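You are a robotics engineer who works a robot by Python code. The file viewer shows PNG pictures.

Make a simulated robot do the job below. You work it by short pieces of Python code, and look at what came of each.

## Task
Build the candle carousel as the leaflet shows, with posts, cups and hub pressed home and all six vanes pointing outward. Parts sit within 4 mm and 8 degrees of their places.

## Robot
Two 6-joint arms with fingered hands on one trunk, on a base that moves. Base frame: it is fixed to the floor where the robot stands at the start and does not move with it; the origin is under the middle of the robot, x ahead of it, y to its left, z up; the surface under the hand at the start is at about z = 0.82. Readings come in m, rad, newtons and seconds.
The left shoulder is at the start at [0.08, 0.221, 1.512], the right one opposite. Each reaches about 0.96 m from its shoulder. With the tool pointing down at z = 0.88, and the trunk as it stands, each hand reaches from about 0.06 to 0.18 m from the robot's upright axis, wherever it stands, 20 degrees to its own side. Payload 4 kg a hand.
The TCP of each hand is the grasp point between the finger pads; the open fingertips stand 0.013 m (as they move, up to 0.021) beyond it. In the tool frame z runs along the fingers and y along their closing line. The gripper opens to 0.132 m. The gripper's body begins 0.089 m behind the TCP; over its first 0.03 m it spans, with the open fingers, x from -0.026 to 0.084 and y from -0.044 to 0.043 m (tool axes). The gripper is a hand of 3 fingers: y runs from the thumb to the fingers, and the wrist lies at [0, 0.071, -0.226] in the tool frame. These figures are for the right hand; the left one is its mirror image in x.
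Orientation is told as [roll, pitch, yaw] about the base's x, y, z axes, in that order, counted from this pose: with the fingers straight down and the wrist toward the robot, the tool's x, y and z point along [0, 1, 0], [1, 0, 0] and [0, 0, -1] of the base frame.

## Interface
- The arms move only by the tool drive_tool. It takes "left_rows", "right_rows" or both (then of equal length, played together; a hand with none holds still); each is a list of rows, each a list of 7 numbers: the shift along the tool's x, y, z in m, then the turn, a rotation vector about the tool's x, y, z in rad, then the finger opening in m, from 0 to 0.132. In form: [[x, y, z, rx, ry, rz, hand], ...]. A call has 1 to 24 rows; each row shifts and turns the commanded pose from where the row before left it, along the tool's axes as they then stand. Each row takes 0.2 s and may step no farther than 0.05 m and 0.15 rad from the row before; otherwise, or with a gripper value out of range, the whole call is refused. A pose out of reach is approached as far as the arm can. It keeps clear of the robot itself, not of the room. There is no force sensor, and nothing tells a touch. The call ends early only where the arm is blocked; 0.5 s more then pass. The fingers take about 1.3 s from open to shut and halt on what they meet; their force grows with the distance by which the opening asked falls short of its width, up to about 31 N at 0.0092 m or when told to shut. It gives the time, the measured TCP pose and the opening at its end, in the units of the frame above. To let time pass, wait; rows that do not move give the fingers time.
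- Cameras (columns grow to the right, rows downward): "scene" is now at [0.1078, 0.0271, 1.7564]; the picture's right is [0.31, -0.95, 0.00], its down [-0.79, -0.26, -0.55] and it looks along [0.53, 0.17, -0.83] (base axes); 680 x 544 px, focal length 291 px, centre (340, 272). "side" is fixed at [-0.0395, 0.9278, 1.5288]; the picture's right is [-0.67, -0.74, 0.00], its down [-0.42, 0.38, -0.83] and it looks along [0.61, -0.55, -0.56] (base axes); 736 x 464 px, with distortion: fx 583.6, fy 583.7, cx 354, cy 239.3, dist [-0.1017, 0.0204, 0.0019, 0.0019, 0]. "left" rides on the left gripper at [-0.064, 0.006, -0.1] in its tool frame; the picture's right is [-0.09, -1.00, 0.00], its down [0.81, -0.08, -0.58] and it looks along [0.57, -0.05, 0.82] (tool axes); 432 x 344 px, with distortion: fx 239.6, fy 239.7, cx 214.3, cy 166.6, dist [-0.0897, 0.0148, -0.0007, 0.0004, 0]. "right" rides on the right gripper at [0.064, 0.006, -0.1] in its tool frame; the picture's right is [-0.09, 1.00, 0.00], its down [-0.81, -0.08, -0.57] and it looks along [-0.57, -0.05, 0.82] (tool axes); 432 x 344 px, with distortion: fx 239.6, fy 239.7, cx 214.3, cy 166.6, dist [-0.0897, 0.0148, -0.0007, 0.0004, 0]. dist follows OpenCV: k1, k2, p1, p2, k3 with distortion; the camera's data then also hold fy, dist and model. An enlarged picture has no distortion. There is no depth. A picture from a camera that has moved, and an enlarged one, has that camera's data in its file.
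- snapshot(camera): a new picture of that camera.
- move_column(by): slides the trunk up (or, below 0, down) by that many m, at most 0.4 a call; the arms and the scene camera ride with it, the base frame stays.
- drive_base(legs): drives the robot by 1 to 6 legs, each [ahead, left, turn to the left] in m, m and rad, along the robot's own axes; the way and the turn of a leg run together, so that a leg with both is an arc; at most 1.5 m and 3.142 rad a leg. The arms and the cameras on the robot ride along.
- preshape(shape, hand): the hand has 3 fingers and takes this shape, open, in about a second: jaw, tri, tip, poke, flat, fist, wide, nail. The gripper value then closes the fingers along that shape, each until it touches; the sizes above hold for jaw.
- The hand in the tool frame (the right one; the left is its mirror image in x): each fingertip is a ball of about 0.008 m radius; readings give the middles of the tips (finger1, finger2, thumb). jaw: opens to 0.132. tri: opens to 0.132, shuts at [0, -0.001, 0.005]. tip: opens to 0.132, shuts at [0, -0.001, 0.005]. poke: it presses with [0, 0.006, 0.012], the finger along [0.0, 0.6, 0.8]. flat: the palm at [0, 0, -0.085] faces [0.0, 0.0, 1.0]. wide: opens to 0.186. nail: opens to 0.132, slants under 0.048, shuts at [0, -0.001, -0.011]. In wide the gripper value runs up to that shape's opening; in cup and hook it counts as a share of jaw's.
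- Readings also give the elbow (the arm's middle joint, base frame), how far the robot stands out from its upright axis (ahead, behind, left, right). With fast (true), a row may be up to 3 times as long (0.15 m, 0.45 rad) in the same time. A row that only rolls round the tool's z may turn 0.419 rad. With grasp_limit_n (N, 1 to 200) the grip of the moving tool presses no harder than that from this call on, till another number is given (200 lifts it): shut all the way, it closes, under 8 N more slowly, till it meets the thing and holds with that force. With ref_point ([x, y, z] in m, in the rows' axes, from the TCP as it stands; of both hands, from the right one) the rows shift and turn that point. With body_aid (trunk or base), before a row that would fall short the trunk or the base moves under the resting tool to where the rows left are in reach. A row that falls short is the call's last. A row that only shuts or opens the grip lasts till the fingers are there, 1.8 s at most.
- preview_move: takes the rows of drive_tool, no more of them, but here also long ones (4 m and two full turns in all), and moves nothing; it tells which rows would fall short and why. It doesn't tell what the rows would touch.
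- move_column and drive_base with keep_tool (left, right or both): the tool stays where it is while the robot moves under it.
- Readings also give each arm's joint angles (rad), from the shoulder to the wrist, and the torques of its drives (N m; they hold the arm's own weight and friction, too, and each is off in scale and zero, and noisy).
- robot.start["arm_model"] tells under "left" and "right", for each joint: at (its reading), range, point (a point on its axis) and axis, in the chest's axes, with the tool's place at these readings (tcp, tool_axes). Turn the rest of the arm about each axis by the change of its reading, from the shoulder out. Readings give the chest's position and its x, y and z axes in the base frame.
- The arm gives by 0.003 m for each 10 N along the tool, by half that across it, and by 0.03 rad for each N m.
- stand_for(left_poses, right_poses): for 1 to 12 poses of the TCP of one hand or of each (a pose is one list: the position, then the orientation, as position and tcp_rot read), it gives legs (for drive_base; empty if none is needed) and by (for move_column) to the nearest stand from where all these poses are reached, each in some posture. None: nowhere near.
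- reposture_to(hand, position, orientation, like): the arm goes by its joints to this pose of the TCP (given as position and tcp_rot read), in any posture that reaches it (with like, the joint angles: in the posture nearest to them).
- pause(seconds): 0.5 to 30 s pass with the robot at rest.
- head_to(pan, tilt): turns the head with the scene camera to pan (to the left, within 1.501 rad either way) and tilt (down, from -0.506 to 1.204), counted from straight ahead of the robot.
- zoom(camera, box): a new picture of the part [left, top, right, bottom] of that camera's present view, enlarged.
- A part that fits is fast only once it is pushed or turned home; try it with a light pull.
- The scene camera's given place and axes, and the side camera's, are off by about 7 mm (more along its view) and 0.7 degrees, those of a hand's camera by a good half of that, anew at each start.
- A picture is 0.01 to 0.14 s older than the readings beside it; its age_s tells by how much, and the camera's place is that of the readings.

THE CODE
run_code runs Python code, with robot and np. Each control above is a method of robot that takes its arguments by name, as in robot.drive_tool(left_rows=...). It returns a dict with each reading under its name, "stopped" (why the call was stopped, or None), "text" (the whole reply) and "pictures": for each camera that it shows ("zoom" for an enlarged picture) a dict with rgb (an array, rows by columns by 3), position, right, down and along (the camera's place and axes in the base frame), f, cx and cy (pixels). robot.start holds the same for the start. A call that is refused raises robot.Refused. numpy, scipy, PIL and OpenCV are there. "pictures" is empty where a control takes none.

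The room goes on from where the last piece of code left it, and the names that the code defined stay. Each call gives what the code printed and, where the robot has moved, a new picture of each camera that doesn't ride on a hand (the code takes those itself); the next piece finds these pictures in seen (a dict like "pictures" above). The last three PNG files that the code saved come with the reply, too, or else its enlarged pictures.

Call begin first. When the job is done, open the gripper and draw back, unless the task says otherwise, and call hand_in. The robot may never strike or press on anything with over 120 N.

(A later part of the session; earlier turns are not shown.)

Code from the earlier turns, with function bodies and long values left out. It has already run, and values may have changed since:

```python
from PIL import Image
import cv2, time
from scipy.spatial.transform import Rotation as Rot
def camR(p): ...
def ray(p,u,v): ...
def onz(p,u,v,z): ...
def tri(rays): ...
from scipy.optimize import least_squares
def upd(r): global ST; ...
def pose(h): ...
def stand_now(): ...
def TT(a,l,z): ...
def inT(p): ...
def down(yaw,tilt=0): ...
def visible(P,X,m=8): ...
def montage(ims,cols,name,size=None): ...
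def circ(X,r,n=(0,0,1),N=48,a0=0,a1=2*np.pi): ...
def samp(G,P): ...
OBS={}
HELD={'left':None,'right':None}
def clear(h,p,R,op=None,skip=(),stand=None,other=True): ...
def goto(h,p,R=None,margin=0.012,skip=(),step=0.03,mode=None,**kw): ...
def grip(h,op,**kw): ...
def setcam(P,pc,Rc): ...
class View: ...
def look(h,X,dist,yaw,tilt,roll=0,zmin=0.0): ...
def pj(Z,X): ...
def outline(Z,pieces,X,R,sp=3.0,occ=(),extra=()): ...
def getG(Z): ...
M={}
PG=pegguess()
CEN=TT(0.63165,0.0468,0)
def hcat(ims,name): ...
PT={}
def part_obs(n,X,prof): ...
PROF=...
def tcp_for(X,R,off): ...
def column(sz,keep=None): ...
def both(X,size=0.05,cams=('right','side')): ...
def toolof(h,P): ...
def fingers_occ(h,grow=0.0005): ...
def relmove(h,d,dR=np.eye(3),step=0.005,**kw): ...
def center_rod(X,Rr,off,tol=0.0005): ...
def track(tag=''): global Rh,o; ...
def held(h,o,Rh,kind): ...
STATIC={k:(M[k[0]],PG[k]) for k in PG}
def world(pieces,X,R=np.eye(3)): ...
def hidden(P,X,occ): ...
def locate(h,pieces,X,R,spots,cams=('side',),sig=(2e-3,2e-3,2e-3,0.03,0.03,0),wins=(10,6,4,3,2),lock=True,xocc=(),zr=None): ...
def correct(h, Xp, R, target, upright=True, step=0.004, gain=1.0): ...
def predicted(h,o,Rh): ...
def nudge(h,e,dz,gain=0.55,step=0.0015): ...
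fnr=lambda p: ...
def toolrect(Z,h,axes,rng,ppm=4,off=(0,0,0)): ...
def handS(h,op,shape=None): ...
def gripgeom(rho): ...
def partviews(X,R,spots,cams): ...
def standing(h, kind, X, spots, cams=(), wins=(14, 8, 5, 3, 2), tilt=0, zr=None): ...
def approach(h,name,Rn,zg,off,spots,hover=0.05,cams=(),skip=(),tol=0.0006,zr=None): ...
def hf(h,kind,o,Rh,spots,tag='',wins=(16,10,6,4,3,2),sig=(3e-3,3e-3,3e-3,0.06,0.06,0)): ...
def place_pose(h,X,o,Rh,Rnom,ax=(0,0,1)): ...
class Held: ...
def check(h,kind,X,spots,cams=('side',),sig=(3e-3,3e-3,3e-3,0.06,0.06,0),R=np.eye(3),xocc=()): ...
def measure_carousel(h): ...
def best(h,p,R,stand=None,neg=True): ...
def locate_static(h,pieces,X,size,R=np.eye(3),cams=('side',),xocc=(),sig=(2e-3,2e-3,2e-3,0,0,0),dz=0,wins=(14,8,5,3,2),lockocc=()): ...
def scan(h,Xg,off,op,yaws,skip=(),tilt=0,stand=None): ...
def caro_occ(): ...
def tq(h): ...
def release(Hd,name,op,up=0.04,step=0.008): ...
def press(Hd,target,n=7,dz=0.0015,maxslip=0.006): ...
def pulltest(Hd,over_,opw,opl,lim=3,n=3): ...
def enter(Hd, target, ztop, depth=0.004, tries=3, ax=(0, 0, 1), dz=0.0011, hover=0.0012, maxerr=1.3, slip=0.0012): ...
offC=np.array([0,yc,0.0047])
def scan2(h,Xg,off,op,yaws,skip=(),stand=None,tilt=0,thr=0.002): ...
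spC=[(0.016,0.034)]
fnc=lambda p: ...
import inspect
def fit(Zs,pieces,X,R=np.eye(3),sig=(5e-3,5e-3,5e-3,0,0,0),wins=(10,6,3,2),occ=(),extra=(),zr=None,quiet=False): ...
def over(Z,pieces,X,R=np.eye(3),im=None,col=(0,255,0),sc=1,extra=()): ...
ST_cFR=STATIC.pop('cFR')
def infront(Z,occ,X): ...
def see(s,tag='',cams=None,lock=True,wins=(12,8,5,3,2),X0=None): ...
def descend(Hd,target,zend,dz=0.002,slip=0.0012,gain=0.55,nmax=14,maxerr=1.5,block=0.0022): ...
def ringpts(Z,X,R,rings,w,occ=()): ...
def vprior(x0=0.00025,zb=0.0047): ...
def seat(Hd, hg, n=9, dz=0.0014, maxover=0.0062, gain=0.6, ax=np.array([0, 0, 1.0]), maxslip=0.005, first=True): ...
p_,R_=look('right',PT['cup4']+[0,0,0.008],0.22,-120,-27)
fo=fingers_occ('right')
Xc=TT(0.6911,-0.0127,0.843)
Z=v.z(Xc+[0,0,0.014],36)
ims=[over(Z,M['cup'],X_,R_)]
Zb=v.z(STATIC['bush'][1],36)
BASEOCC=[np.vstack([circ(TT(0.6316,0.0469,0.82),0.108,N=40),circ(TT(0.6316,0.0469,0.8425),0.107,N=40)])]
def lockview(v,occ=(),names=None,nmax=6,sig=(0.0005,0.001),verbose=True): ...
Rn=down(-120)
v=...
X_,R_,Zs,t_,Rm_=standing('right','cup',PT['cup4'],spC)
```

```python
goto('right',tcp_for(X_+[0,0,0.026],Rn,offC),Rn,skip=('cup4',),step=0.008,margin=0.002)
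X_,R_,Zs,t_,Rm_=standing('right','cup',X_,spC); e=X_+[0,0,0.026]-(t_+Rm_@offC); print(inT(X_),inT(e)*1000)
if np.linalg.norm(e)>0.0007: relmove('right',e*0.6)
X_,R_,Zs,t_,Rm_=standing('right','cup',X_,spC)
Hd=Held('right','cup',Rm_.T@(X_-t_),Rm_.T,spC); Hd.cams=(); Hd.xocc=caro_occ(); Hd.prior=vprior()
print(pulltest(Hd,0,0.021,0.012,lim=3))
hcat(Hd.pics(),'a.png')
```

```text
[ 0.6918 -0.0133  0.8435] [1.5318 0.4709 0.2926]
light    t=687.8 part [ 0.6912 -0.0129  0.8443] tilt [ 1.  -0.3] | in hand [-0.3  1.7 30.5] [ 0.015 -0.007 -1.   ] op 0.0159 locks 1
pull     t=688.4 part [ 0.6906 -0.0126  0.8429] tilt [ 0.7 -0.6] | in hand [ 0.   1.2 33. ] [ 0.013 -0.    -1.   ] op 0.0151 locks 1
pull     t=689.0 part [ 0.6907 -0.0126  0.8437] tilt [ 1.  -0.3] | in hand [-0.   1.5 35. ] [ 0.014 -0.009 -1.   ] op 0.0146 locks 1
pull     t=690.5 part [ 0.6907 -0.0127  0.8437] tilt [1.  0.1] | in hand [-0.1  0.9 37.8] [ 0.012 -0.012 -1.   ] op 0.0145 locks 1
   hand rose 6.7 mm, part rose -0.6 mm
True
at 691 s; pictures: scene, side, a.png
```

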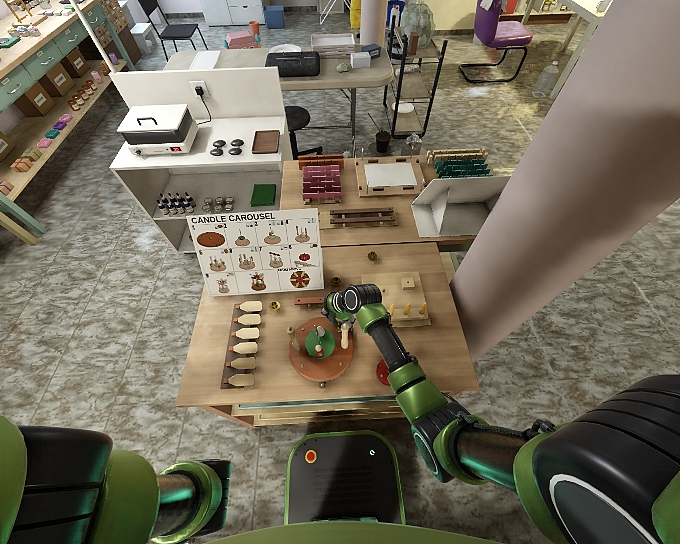

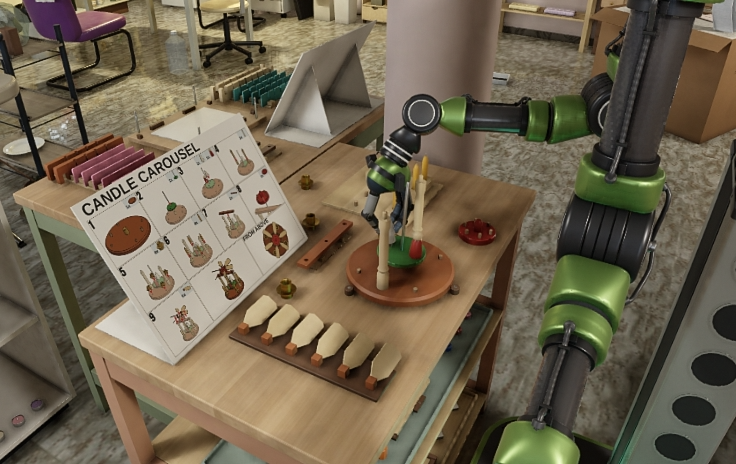

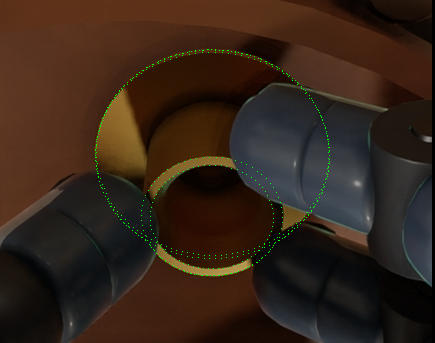

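```python
grip('right',0.023,grasp_limit_n=200); HELD['right']=None; relmove('right',[0,0,0.04],step=0.01)
PT['cup4']=TT(0.6911,-0.0127,0.8437); part_obs('cup4',PT['cup4'],PROF['cup'])
goto('right',TT(0.74,-0.045,0.95),down(-120),margin=0.01)
goto('right',TT(0.86,-0.13,0.97),down(-130))
grip('right',0.034)
x,y,hd,s0=stand_now()
for sz in (1.32,1.36,1.40,1.44):
    print(sz); scan2('right',PT['cup3']+[0,0,0.0265],offC,0.034,range(-150,-100,10),skip=('cup3',),stand=(x,y,hd,sz))
for sz in (1.32,1.36,1.40,1.44,1.48):
    print(sz); scan2('right',PT['cup2']+[0,0,0.0265],offC,0.030,list(range(-160,-20,10))+[0,20,40],skip=('cup2',),stand=(x,y,hd,sz))
```

```text
1.32
   right -150:0.43/17table,36farlow -140:0.64/17table,42farlow -130:0.62/17table,48farlow -120:0.48/17table,54farlow -110:-9.00/17table,51farlow
1.36
   right -150:0.49/17table,36farlow -140:0.52/17table,42farlow -130:0.36/17table,48farlow -120:-9.00/17table,54farlow -110:-9.00/17table,51farlow
1.4
   right -150:-9.00/17table,36farlow -140:-9.00/17table,42farlow -130:-9.00/17table,48farlow -120:-9.00/17table,54farlow -110:-9.00/17table,51farlow
1.44
   right -150:-9.00/17table,36farlow -140:-9.00/17table,42farlow -130:-9.00/17table,48farlow -120:-9.00/17table,54farlow -110:-9.00/17table,51farlow
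1.32
   right -160:-0.13/16leaf4,17bar -150:0.07/10leaf2,10leaf3 -140:0.27/3leaf2,3leaf3 0:-9.00/6leaf8,12leaf4
1.36
   right -160:-0.13/16leaf4,17bar -150:0.09/10leaf2,10leaf3 -140:0.30/3leaf2,3leaf3 0:-9.00/6leaf8,12leaf4
1.4
   right -160:-0.13/16leaf4,17bar -150:0.11/10leaf2,10leaf3 -140:0.34/3leaf2,3leaf3 0:-9.00/6leaf8,12leaf4
1.44
   right -160:-0.13/16leaf4,17bar -150:0.14/10leaf2,10leaf3 -140:0.39/3leaf2,3leaf3 0:-9.00/6leaf8,12leaf4
1.48
   right -160:-0.13/16leaf4,17bar -150:0.18/10leaf2,10leaf3 -140:0.47/3leaf2,3leaf3 0:-9.00/6leaf8,12leaf4
at 697 s; pictures: scene, side
```

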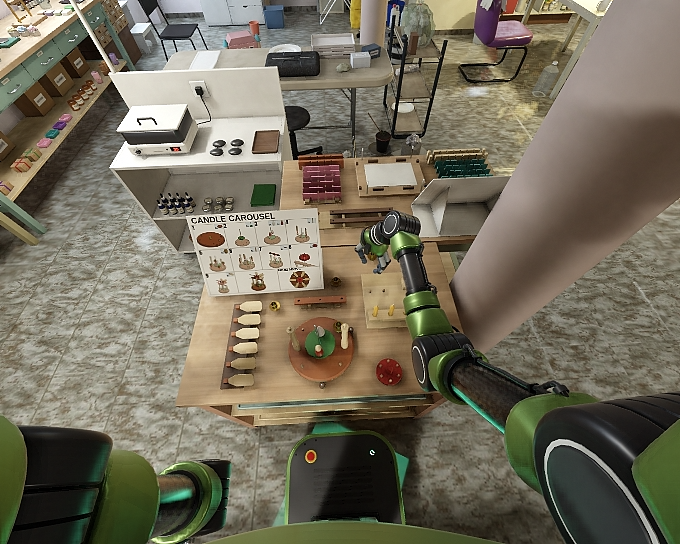

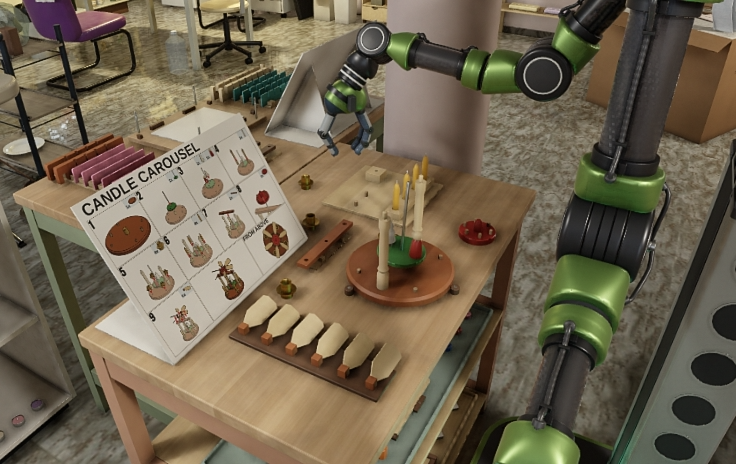

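```python
def pickcup(h,name,Rn,cams=('side',),skip=()):
    off=offC*np.array([1 if h=='right' else -1,1,1])
    X,Zs,o,Rh=approach(h,name,Rn,0.0255,off,spC,hover=0.04,cams=cams,skip=skip)
    Hd=Held(h,'cup',o,Rh,spC); Hd.prior=vprior(0.00025 if h=='right' else 0.0)
    if abs(o[0])>0.0015 or abs(o[1]-0.0022)>0.0015: print('off',o); return Hd
    grip(h,0.022,grasp_limit_n=200); grip(h,0.012,grasp_limit_n=12); upd(robot.pause(seconds=0.5))
    Hd.see('closed',lock=False); relmove(h,[0,0,0.02],step=0.005); part_obs(name,None,None)
    Hd.see('lifted',lock=False); return Hd
column(1.35,keep='right')
Hd=pickcup('right','cup3',down(-140))
hcat(Hd.pics(),'a.png')
```

```text
seen [ 0.988  -0.1595  0.8198] shift [ 0.0635 -0.6106  0.4355]
  grip err [ 0.6814 -0.2981 -0.7563] tool tilt [ 0.002  -0.0006]
  grip err [ 0.7519 -0.2676 -0.7039] tool tilt [ 0.0021 -0.0006]
  grip err [ 0.4098  0.8555 -0.646 ] tool tilt [ 0.0016 -0.0003]
  grip err [ 0.2009 -0.3234 -0.4818] tool tilt [ 0.0008 -0.0006]
closed   t=707.7 part [ 0.9881 -0.1593  0.8208] tilt [-2.4 -2.1] | in hand [ 0.   1.7 31.1] [ 0.003  0.056 -0.998] op 0.0156 locks 0
lifted   t=709.0 part [ 0.9883 -0.1592  0.8407] tilt [-2.3 -3. ] | in hand [ 0.1  1.6 30.1] [ 0.016  0.064 -0.998] op 0.0156 locks 0
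at 709 s; pictures: scene, side, a.png
```

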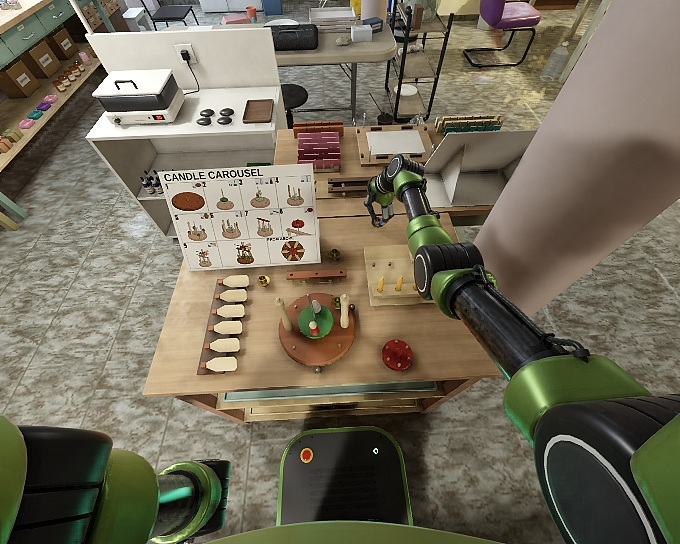

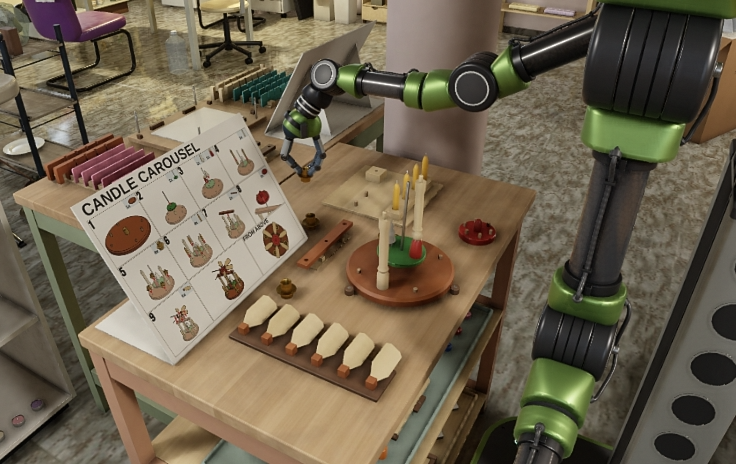

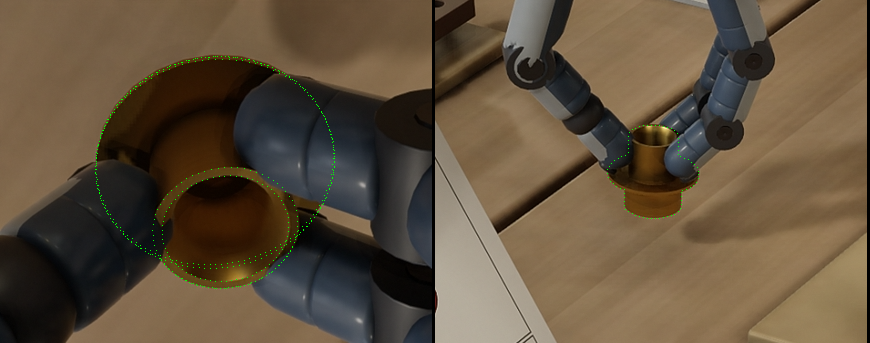

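```python
relmove('right',[0,0,0.05],step=0.02)
goto('right',TT(0.87,-0.15,0.985),down(-125))
column(1.54,keep='right')
Hd.see('carry',lock=False)
goto('right',TT(0.66,-0.15,1.0),down(-90))
tg=PG['cNR'].copy()
scan2('right',tg+[0,0,0.018],offC,0.023,range(-120,-10,10),skip=('peg','base'))
Hd.to(TT(0.555,-0.05,0.93),down(-65))
Hd.xocc=caro_occ(); Hd.cams=('side','scene')
Hd.see('near')
hcat(Hd.pics(),'a.png')
```

```text
carry    t=715.2 part [ 0.8708 -0.1495  0.9534] tilt [ 0.7 -3.1] | in hand [-0.5  1.8 30.3] [ 0.039  0.042 -0.998] op 0.016 locks 0
   right -70:0.48/9post1#0,13table -60:0.43/11post1#0,11rotor#s
near     t=720.0 part [ 0.5555 -0.0502  0.9289] tilt [-2.3  2.5] | in hand [ 0.3  3.  30.6] [ 0.02 -0.02 -1.  ] op 0.0142 locks 7
at 720 s; pictures: scene, side, a.png
```

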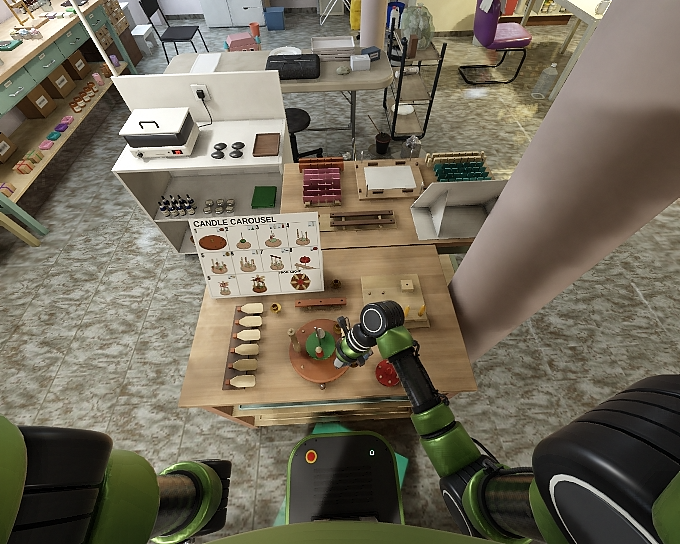

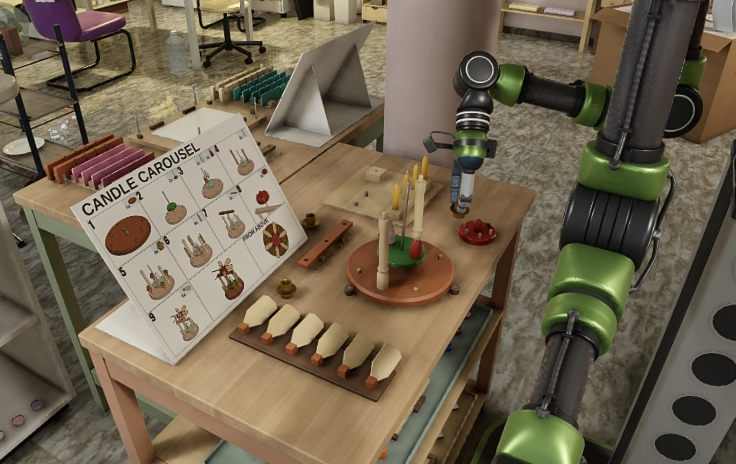

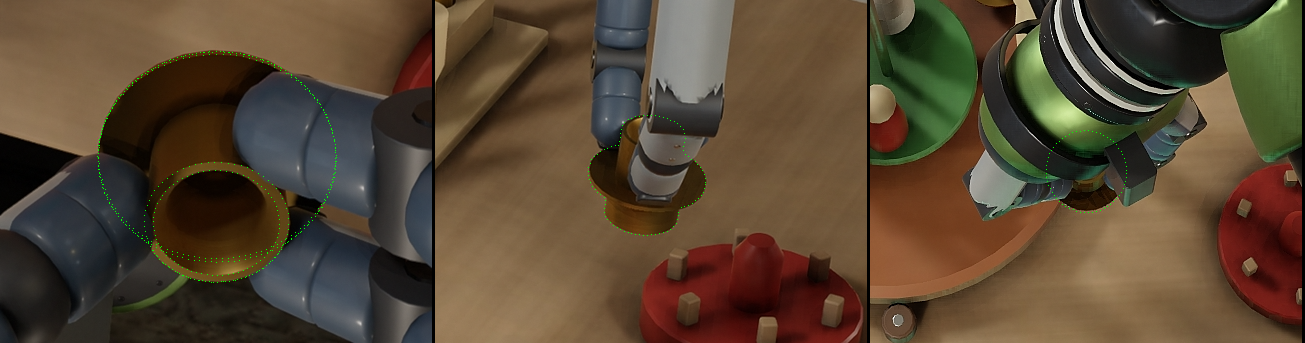

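```python
def placecup(Hd,pg,yaw,hov=0.022,skip=()):
    tg=PG[pg].copy(); Rn=down(yaw)
    Hd.to(tg+[0,0,hov],Rn,step=0.015,margin=0.005,skip=skip); Hd.see('hover')
    if pg in STATIC: GONE[pg]=STATIC.pop(pg)
    Hd.to(tg+[0,0,0.005],Rn,step=0.006,margin=0.003,skip=('peg'+pg,'base')+tuple(skip)); Hd.see('hover')
    return enter(Hd,tg,0.8514,depth=0.003,tries=2,hover=0.0016)
GONE={'cFR':ST_cFR}
Hd.cams=('side',)
ok=placecup(Hd,'cNR',-65); print(ok)
hcat(Hd.pics(),'a.png')
```

```text
hover    t=721.5 part [ 0.5716 -0.0125  0.8735] tilt [0.3 0.4] | in hand [ 0.2  3.4 30.6] [ 0.026 -0.02  -0.999] op 0.0135 locks 1
hover    t=722.7 part [ 0.5724 -0.0123  0.8578] tilt [-0.5 -0.8] | in hand [ 0.7  3.3 30.4] [ 0.016 -0.012 -1.   ] op 0.0136 locks 1
centre   t=723.7 part [ 0.5721 -0.0129  0.8534] tilt [ 0.6 -0.2] | in hand [-0.   3.4 31.2] [ 0.024 -0.011 -1.   ] op 0.0141 locks 1
   err [-0.118  -0.2132  0.3768]
down     t=724.5 part [ 0.5719 -0.0116  0.8518] tilt [ 1.3 -1.1] | in hand [ 0.   2.7 31.2] [ 0.027  0.01  -1.   ] op 0.0124 locks 1
down     t=725.3 part [ 0.5731 -0.0116  0.8515] tilt [ 0.9 -2.3] | in hand [ 0.3  2.8 31.1] [ 0.014  0.026 -1.   ] op 0.013 locks 1
   entry off
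backoff  t=726.1 part [ 0.5721 -0.0131  0.8544] tilt [ 0.5 -1.5] | in hand [ 0.4  2.8 31.2] [ 0.013  0.009 -1.   ] op 0.0132 locks 1
centre   t=726.7 part [ 0.5735 -0.0128  0.854 ] tilt [-0.2  0.5] | in hand [ 0.7  3.2 30.8] [ 0.011  0.001 -1.   ] op 0.0137 locks 1
centre   t=727.0 part [ 0.5735 -0.0127  0.8534] tilt [-0.4  0.2] | in hand [ 0.8  3.1 31. ] [ 0.005  0.005 -1.   ] op 0.0138 locks 1
centre   t=727.8 part [ 0.5716 -0.0128  0.8528] tilt [ 0.7 -0.5] | in hand [ 0.2  2.7 31.2] [ 0.018  0.024 -1.   ] op 0.013 locks 1
centre   t=728.6 part [ 0.5708 -0.0119  0.8528] tilt [0.6 0. ] | in hand [-0.3  2.3 31.7] [ 0.027  0.03  -0.999] op 0.0137 locks 1
centre   t=729.4 part [ 0.5714 -0.0115  0.8526] tilt [ 0.2 -0.9] | in hand [ 0.1  1.8 31.8] [ 0.015  0.041 -0.999] op 0.0135 locks 1
centre   t=730.2 part [ 0.5716 -0.0137  0.8539] tilt [0.3 2.3] | in hand [-0.1  2.9 31.4] [ 0.033  0.008 -0.999] op 0.0133 locks 1
   err [-0.6153 -1.0287  0.8559]
False
at 730 s; pictures: scene, side, a.png
```

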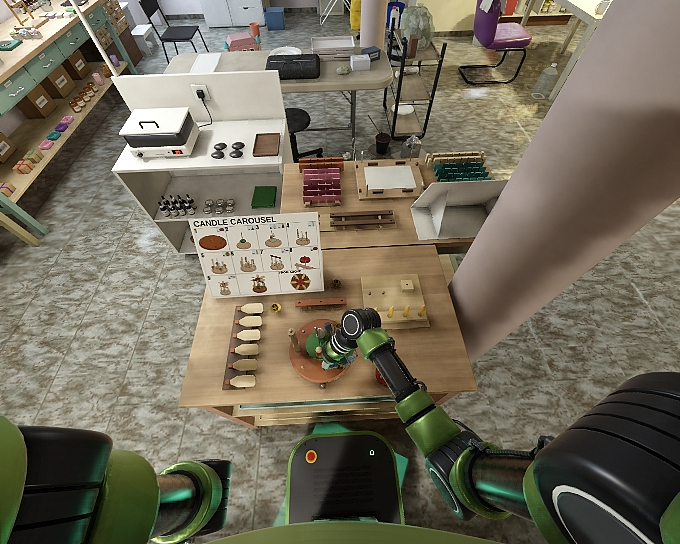

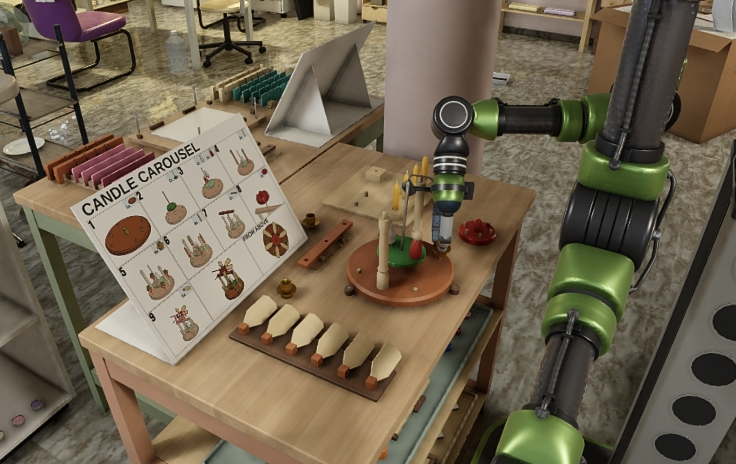

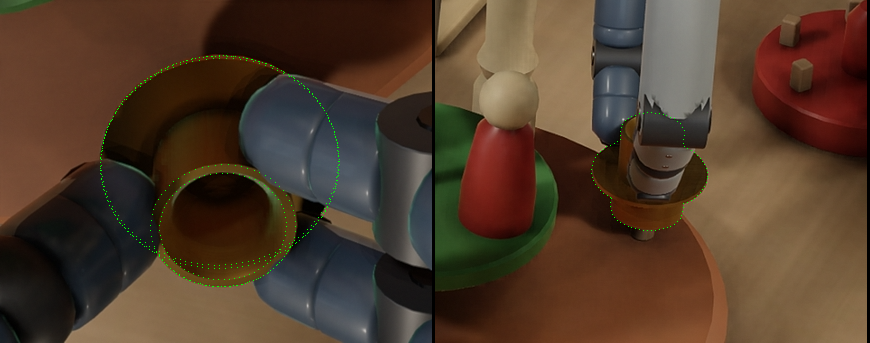

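```python
def enter2(Hd,target,ztop,depth=0.0035,tries=3,tol=0.8,dz=0.0014,hover=0.0016,block=0.002,slip=0.0022,maxerr=2.2,ax=(0,0,1),tiltok=2.0):
    tg=np.array([target[0],target[1],ztop+hover])
    for k in range(tries):
        for i in range(6):
            e=Hd.err(tg); tl=np.degrees(np.linalg.norm(np.cross(Hd.R[:,2],ax)))
            if np.hypot(*e[:2])<tol and abs(e[2])<1.2 and tl<tiltok+0.5: break
            Hd.step(tg,-e[2]/1000*0.6,0.5 if np.hypot(*e[:2])<2.5 else 0.8,ax if tl>tiltok else None,stepsize=0.003); Hd.see('centre')
        else: continue
        s=descend(Hd,tg,ztop-depth,dz=dz,slip=slip,gain=0.35,maxerr=maxerr,block=block); print('   entry',s)
        if s=='there' or Hd.X[2]<ztop-0.0028: return True
        relmove(Hd.h,[0,0,max(0.003,ztop+0.003-Hd.X[2])+max(Hd.over,0)],step=0.002); Hd.see('backoff')
    return False
tg=PG['cNR']
Hd.see('now'); ok=enter2(Hd,tg,0.8514,tries=2); print(ok)
hcat(Hd.pics(),'a.png')
```

```text
now      t=730.2 part [ 0.5716 -0.0137  0.8539] tilt [0.4 2.3] | in hand [-0.2  2.9 31.4] [ 0.035  0.008 -0.999] op 0.0133 locks 1
centre   t=731.0 part [ 0.5718 -0.012   0.8532] tilt [-0.1 -1.9] | in hand [ 0.   2.  31.3] [ 0.021  0.037 -0.999] op 0.0135 locks 1
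down     t=731.6 part [ 0.5725 -0.0136  0.8517] tilt [-0.5 -0.9] | in hand [ 0.3  2.7 31.2] [ 0.022  0.015 -1.   ] op 0.0129 locks 1
down     t=732.2 part [ 0.5721 -0.0131  0.8504] tilt [-0.6 -1.4] | in hand [ 0.7  2.7 30.6] [ 0.016  0.024 -1.   ] op 0.0135 locks 1
down     t=732.9 part [ 0.5725 -0.013   0.8484] tilt [ 0.  -1.5] | in hand [-0.5  2.1 32.5] [ 0.026  0.029 -0.999] op 0.0128 locks 1
down     t=733.7 part [ 0.5723 -0.0128  0.848 ] tilt [ 0.2 -2.3] | in hand [-0.   2.1 31.5] [ 0.023  0.043 -0.999] op 0.0132 locks 1
   entry there
True
at 734 s; pictures: scene, side, a.png
```

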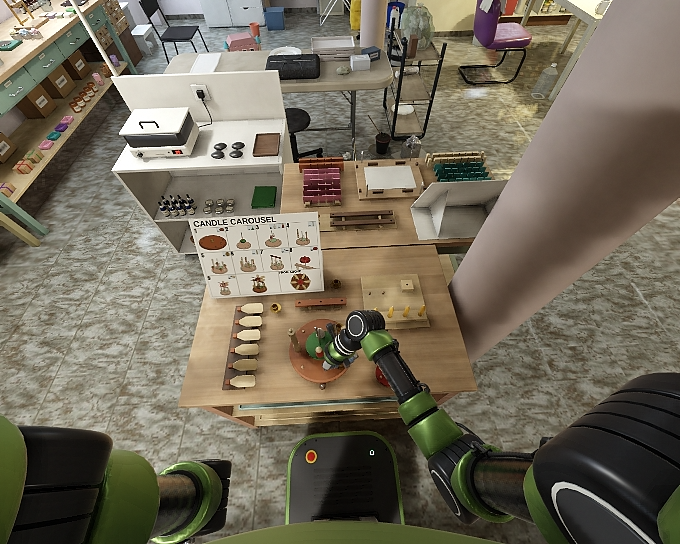

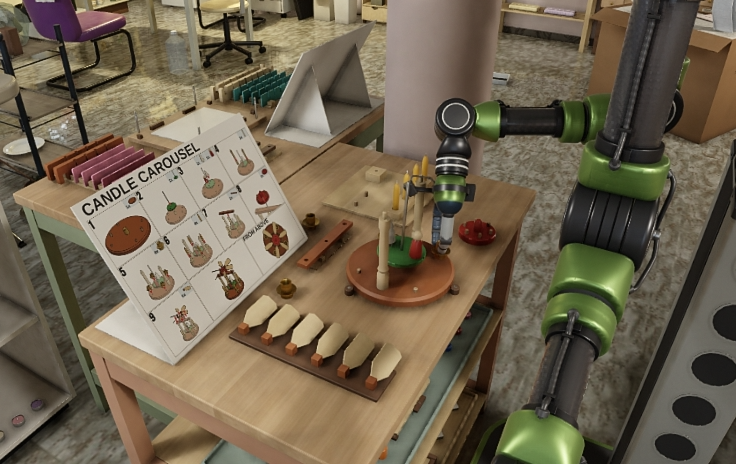

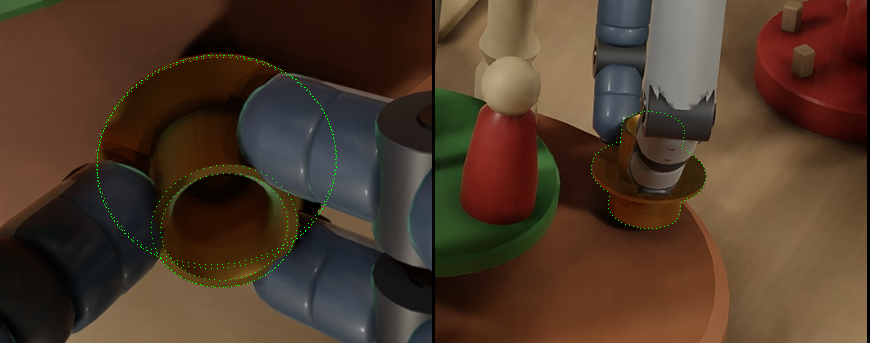

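```python
ov=seat(Hd,0.024,n=12,maxover=0.0065,gain=0.4)
if Hd.X[2]<0.8452 and ov>0.005:
    print(pulltest(Hd,ov-0.001,0.021,0.012,lim=3))
hcat(Hd.pics(),'a.png')
```

```text
seat     t=734.5 part [ 0.5722 -0.0129  0.847 ] tilt [-0.9  1.3] | in hand [ 0.1  3.9 31. ] [ 0.031 -0.021 -0.999] op 0.0138 locks 1
      overtravel mm -0.2 [7.39 6.69]
seat     t=735.2 part [ 0.5725 -0.0134  0.8451] tilt [0.1 1.6] | in hand [-0.9  3.6 31.7] [ 0.05  -0.018 -0.999] op 0.0131 locks 1
      overtravel mm 0.1 [7.39 7.64]
seat     t=736.0 part [ 0.5722 -0.0122  0.8443] tilt [ 0.4 -0.9] | in hand [-0.7  2.3 32.3] [ 0.036  0.024 -0.999] op 0.0124 locks 1
      overtravel mm 1.3 [5.89 6.66]
seat     t=736.8 part [ 0.5733 -0.0118  0.8422] tilt [ 1.  -0.7] | in hand [-1.   2.2 31.5] [ 0.048  0.025 -0.999] op 0.0138 locks 0
      overtravel mm -0.2 [6.35 6.73]
seat     t=737.6 part [ 0.5719 -0.0127  0.8436] tilt [0.5 0.7] | in hand [-0.7  3.2 30. ] [ 0.051 -0.001 -0.999] op 0.0132 locks 1
      overtravel mm 1.1 [5.88 6.01]
seat     t=738.0 part [ 0.5719 -0.0127  0.8435] tilt [0.4 0.7] | in hand [-0.6  3.1 29.9] [ 0.049 -0.    -0.999] op 0.0133 locks 1
      overtravel mm 2.3 [5.68 5.05]
seat     t=738.5 part [ 0.5719 -0.0126  0.8437] tilt [0.4 0.8] | in hand [-0.5  3.1 29.2] [ 0.052 -0.002 -0.999] op 0.0134 locks 1
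      overtravel mm 3.2 [3.18 4.54]
seat     t=738.9 part [ 0.5719 -0.0125  0.8437] tilt [ 0.9 -0. ] | in hand [-0.9  2.7 29.3] [ 0.054  0.015 -0.998] op 0.0135 locks 1
      overtravel mm 4.6 [3.11 3.4 ]
seat     t=739.6 part [ 0.5719 -0.0128  0.8435] tilt [0.4 0.5] | in hand [-0.4  3.3 28.1] [ 0.05   0.    -0.999] op 0.0152 locks 1
      overtravel mm 4.7 [2.57 1.86]
seat     t=740.1 part [ 0.5719 -0.0127  0.8436] tilt [0.6 0.8] | in hand [-0.5  3.1 27.9] [ 0.054 -0.001 -0.999] op 0.0146 locks 1
      overtravel mm 5.9 [2.64 1.83]
seat     t=740.7 part [ 0.5718 -0.0126  0.8435] tilt [0.6 0.7] | in hand [-0.5  3.  27.9] [ 0.053  0.001 -0.999] op 0.0148 locks 1
      overtravel mm 7.3 [ 0.51 -0.06]
light    t=744.4 part [ 0.5718 -0.0125  0.8438] tilt [0.9 0.9] | in hand [-0.2  2.7 27.6] [ 0.057  0.001 -0.998] op 0.0152 locks 1
pull     t=745.0 part [ 0.5718 -0.0125  0.8437] tilt [0.9 0.6] | in hand [-0.2  2.5 28.2] [ 0.056  0.005 -0.998] op 0.0155 locks 1
pull     t=745.4 part [ 0.5719 -0.0125  0.8438] tilt [1.2 0.2] | in hand [-0.3  2.3 29.3] [ 0.055  0.013 -0.998] op 0.0153 locks 1
pull     t=746.0 part [ 0.5719 -0.0127  0.8435] tilt [0.8 0.3] | in hand [-0.4  2.3 31.4] [ 0.049  0.006 -0.999] op 0.0153 locks 1
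   hand rose 3.4 mm, part rose -0.4 mm
True
at 746 s; pictures: scene, side, a.png
```

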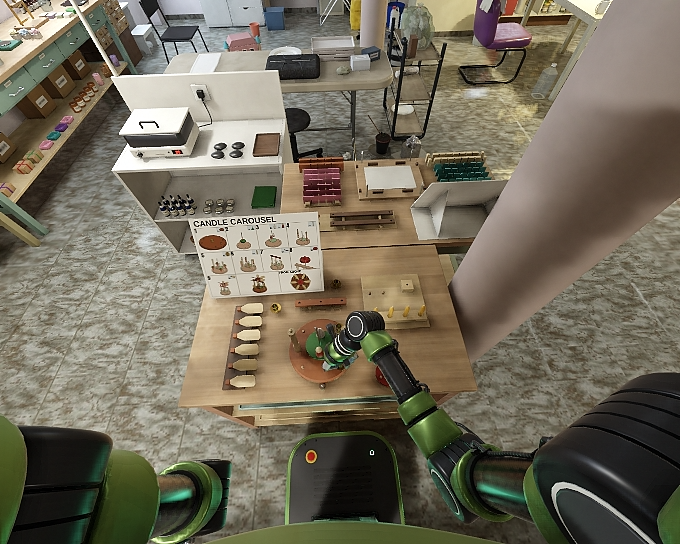

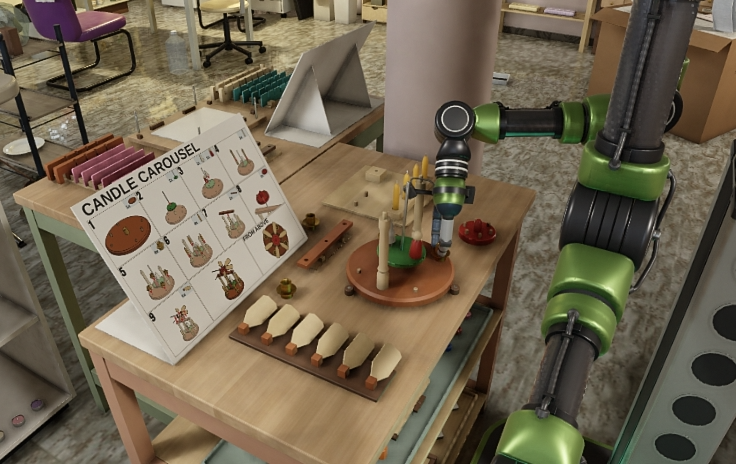

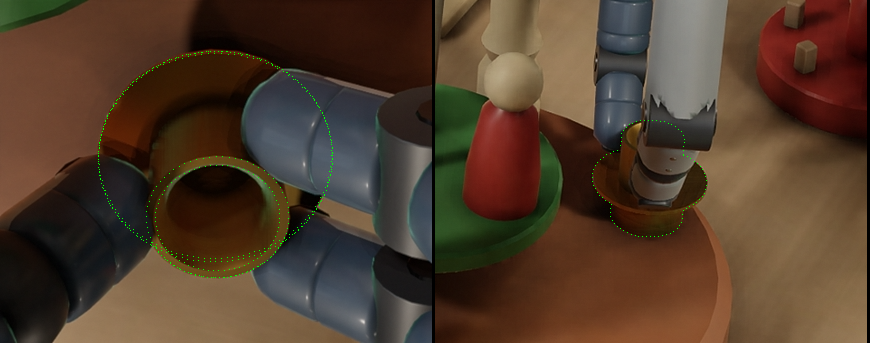

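```python
for i in range(2):
    relmove('right',[0,0,0.002],step=0.002); Hd.see('pull')
if Hd.X[2]<0.8448:
    grip('right',0.023,grasp_limit_n=200); HELD['right']=None; relmove('right',[0,0,0.04],step=0.01)
    PT['cup3']=TT(0.5722,-0.0126,0.8436); part_obs('cup3',PT['cup3'],PROF['cup'])
    goto('right',TT(0.555,-0.06,0.96),down(-65),margin=0.008)
    goto('right',TT(0.66,-0.15,1.0),down(-90))
    goto('right',TT(0.84,-0.08,0.96),down(-145))
    grip('right',0.030)
    x,y,hd,s0=stand_now()
    for sz in (1.48,1.51,1.54):
        print(sz); scan2('right',PT['cup2']+[0,0,0.0265],offC,0.030,list(range(-160,-135,4)),skip=('cup2',),stand=(x,y,hd,sz))
    v=View('right'); Image.fromarray(cv2.resize(v.P['rgb'],None,fx=2,fy=2,interpolation=cv2.INTER_CUBIC)).save('a.png')
```

```text
pull     t=746.5 part [ 0.5724 -0.0133  0.8432] tilt [-0.7  1.4] | in hand [-0.4  3.1 34.5] [ 0.036 -0.021 -0.999] op 0.0153 locks 1
pull     t=747.0 part [ 0.5726 -0.0134  0.8432] tilt [-2.   1.7] | in hand [ 0.3  3.5 35.2] [ 0.017 -0.036 -0.999] op 0.0153 locks 1
1.48
   right -160:-0.13/16leaf4,17bar -156:-0.00/14leaf4,15leaf2 -152:0.12/12leaf2,12leaf3 -148:0.24/9leaf2,9leaf3 -144:0.35/6leaf2,6leaf3 -140:0.47/3leaf2,3leaf3
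1.51
   right -160:-0.12/16leaf4,17bar -156:0.02/14leaf4,15leaf2 -152:0.17/12leaf2,12leaf3 -148:0.31/9leaf2,9leaf3 -144:0.44/6leaf2,6leaf3 -140:0.51/3leaf2,3leaf3
1.54
   right -160:-9.00/16leaf4,17bar -156:-9.00/14leaf4,15leaf2 -152:-9.00/12leaf2,12leaf3 -148:-9.00/9leaf2,9leaf3 -144:-9.00/6leaf2,6leaf3 -140:-9.00/3leaf2,3leaf3
at 756 s; pictures: scene, side, a.png
```

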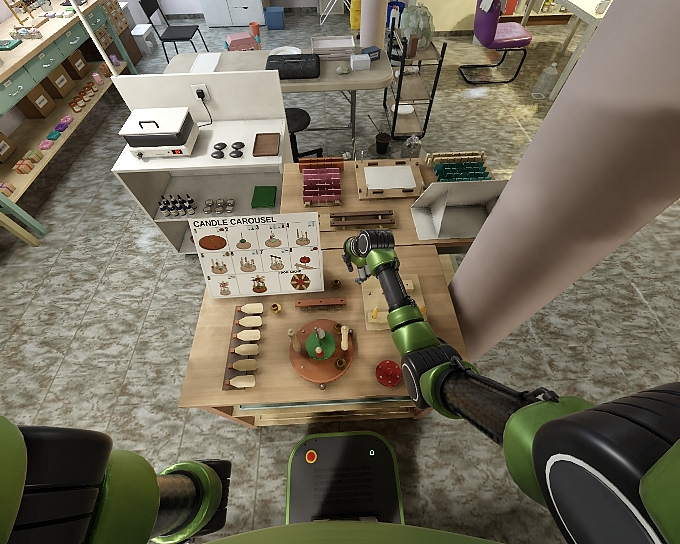

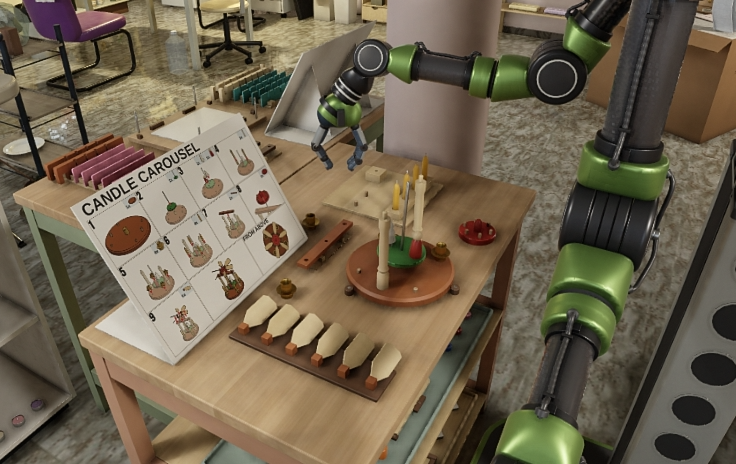

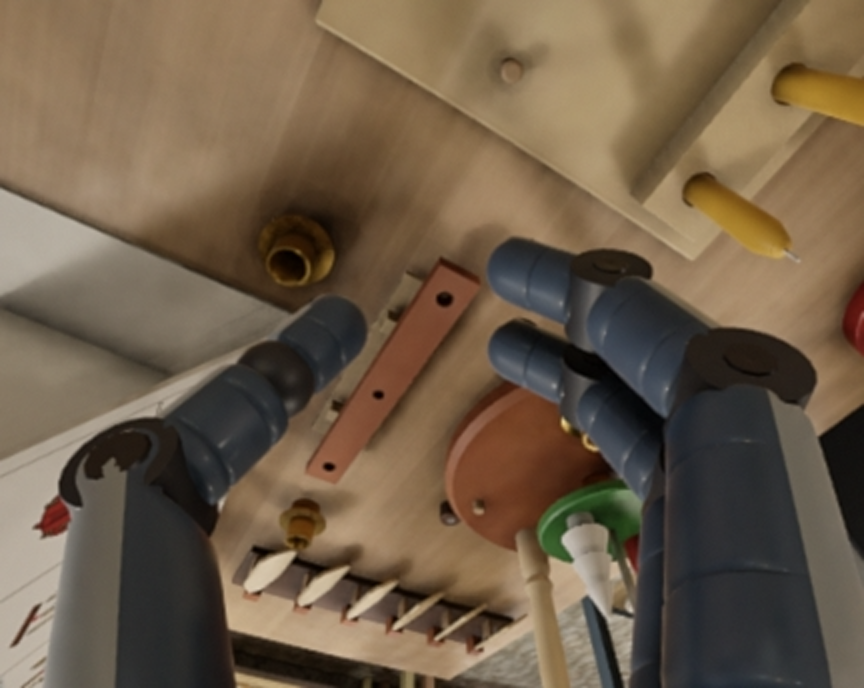

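```python
column(1.50,keep='right')
Rn=down(-150)
goto('right',tcp_for(PT['cup2']+[0,0,0.0255+0.05]+TT(0,-0.015,0),Rn,offC),Rn,margin=0.012)
print(clear('right',*pose('right')))
print([ (k,OBS[k]) for k in ('leaf0','leaf2','leaf3','leaf4')])
t_,Rm_=pose('right')
Zs_=both(t_+TT(0.02,0.04,0.03),0.12,('side','scene'))
v=View('right')
montage([Z['rgb'] for Z in Zs_]+[v.P['rgb']],2,'a.png')
```

```text
[(0.0252, 'leaf4'), (0.0253, 'leaf5'), (0.0289, 'leaf3')]
[('leaf0', ('b', array([0.838, 0.035, 0.82 ]), array([1.02 , 0.46 , 0.846]))), ('leaf2', ('b', array([0.872, 0.035, 0.82 ]), array([1.02 , 0.46 , 0.898]))), ('leaf3', ('b', array([0.889, 0.035, 0.82 ]), array([1.02 , 0.46 , 0.924]))), ('leaf4', ('b', array([0.906, 0.035, 0.82 ]), array([1.02, 0.46, 0.95])))]
at 758 s; pictures: scene, side, a.png
```

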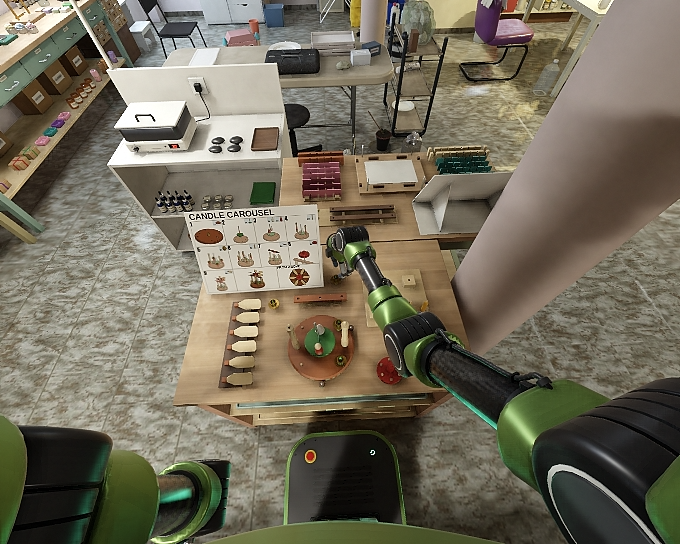

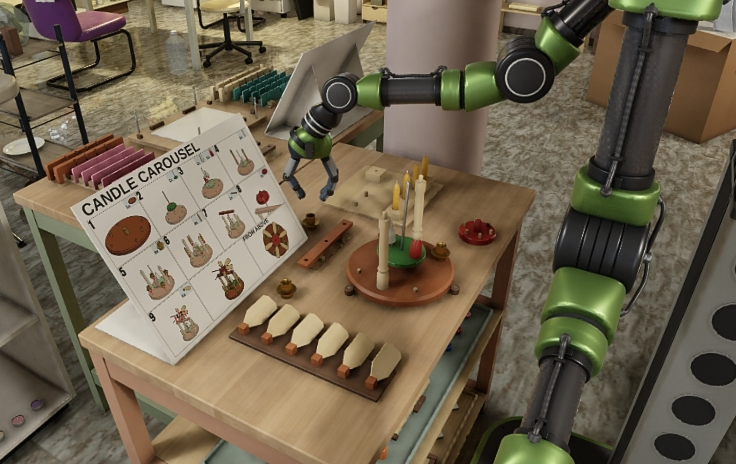

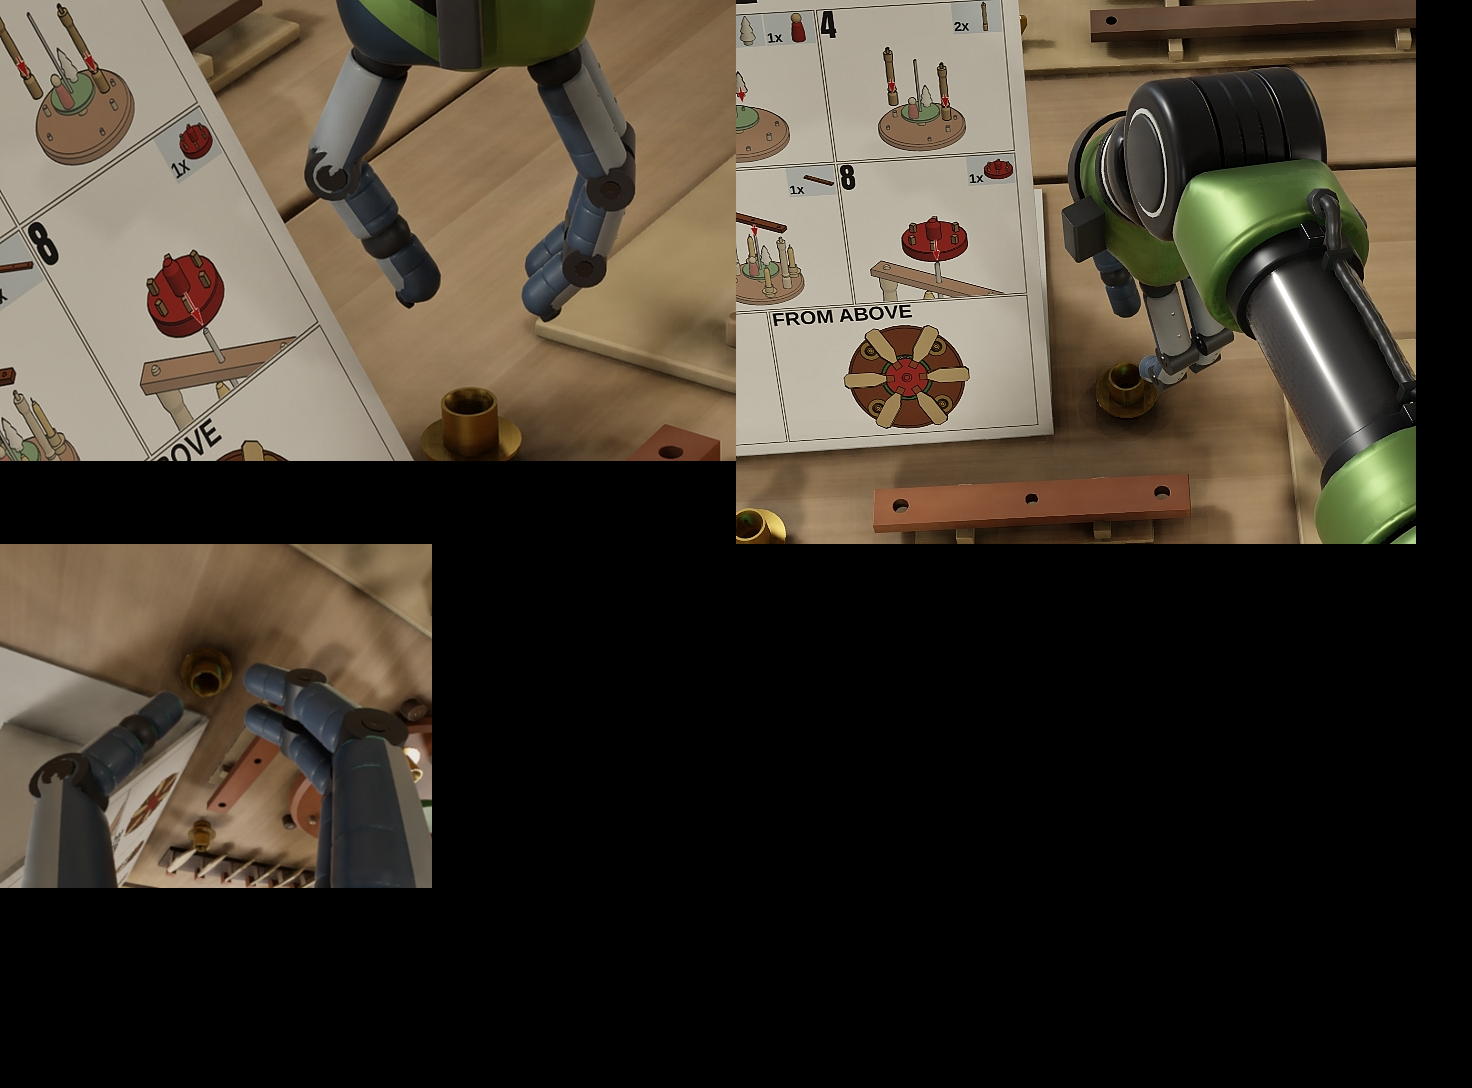

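```python
c_=inT(onz(Zs_[1],(1052-736,434),0.821)); print(c_)
if c_[1]>0.033:
    Hd=pickcup('right','cup2',down(-150))
    hcat(Hd.pics(),'a.png')
```

```text
Traceback (most recent call last):
  File "code136", line 1, in <module>
    c_=inT(onz(Zs_[1],(1052-736,434),0.821)); print(c_)
           ~~~^^^^^^^^^^^^^^^^^^^^^^^^^^^^^
TypeError: onz() missing 1 required positional argument: 'z'
at 758 s; pictures: none, as the robot has not moved
```

```python
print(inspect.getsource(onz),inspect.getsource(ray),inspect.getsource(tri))
c_=inT(onz(Zs_[1],1052-736,434,0.821)); print(c_)
if c_[1]>0.033:
    Hd=pickcup('right','cup2',down(-150))
    hcat(Hd.pics(),'a.png')
```

```text
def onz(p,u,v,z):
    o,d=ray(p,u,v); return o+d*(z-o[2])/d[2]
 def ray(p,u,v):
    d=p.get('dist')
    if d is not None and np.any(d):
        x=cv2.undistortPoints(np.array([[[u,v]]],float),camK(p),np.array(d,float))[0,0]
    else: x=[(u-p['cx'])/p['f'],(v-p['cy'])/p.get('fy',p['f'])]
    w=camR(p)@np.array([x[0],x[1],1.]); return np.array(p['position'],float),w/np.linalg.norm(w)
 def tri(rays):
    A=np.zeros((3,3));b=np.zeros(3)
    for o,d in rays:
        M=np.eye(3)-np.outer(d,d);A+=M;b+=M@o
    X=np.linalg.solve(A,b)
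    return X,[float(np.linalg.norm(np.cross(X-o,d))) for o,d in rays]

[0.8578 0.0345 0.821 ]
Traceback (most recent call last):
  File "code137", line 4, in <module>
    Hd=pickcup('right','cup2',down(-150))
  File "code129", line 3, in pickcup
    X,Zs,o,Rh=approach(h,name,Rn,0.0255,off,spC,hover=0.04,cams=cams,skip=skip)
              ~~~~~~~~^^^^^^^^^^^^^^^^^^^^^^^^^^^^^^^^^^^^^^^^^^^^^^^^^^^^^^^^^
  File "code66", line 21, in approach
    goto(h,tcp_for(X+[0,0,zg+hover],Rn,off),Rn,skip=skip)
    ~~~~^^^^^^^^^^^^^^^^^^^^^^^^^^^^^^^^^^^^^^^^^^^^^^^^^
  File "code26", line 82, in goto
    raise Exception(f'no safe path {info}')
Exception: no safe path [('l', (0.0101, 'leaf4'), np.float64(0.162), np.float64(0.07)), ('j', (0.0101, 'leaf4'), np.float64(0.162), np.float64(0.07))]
at 758 s; pictures: none, as the robot has not moved
```

```python
APPSRC=inspect.getsource(approach).replace("tol=0.0006,zr=None):","tol=0.0008,zr=None,margin=0.006):").replace("Rn,off),Rn,skip=skip)","Rn,off),Rn,skip=skip,margin=margin)"); exec(APPSRC)
Hd=pickcup('right','cup2',down(-150))
hcat(Hd.pics(),'a.png')
```

```text
seen [ 0.8782 -0.0126  0.82  ] shift [ 0.9457 -0.7024 -0.4899]
  grip err [ 0.2438 -0.7029  1.8357] tool tilt [-0.0035  0.0026]
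  grip err [0.0266 0.2872 0.8713] tool tilt [0.004 0.002]
  grip err [ 0.6765  0.4677 -0.461 ] tool tilt [0.0044 0.0013]
  grip err [-0.1583 -0.4595  0.955 ] tool tilt [0.005  0.0021]
closed   t=765.6 part [ 0.8794 -0.0117  0.8207] tilt [-1.1 -1.1] | in hand [ 0.2  2.3 28.8] [ 0.007  0.021 -1.   ] op 0.0147 locks 0
lifted   t=766.8 part [ 0.8785 -0.0119  0.8406] tilt [-1.3 -2.7] | in hand [-0.7  1.8 29.6] [ 0.03   0.039 -0.999] op 0.0139 locks 0
at 767 s; pictures: scene, side, a.png
```

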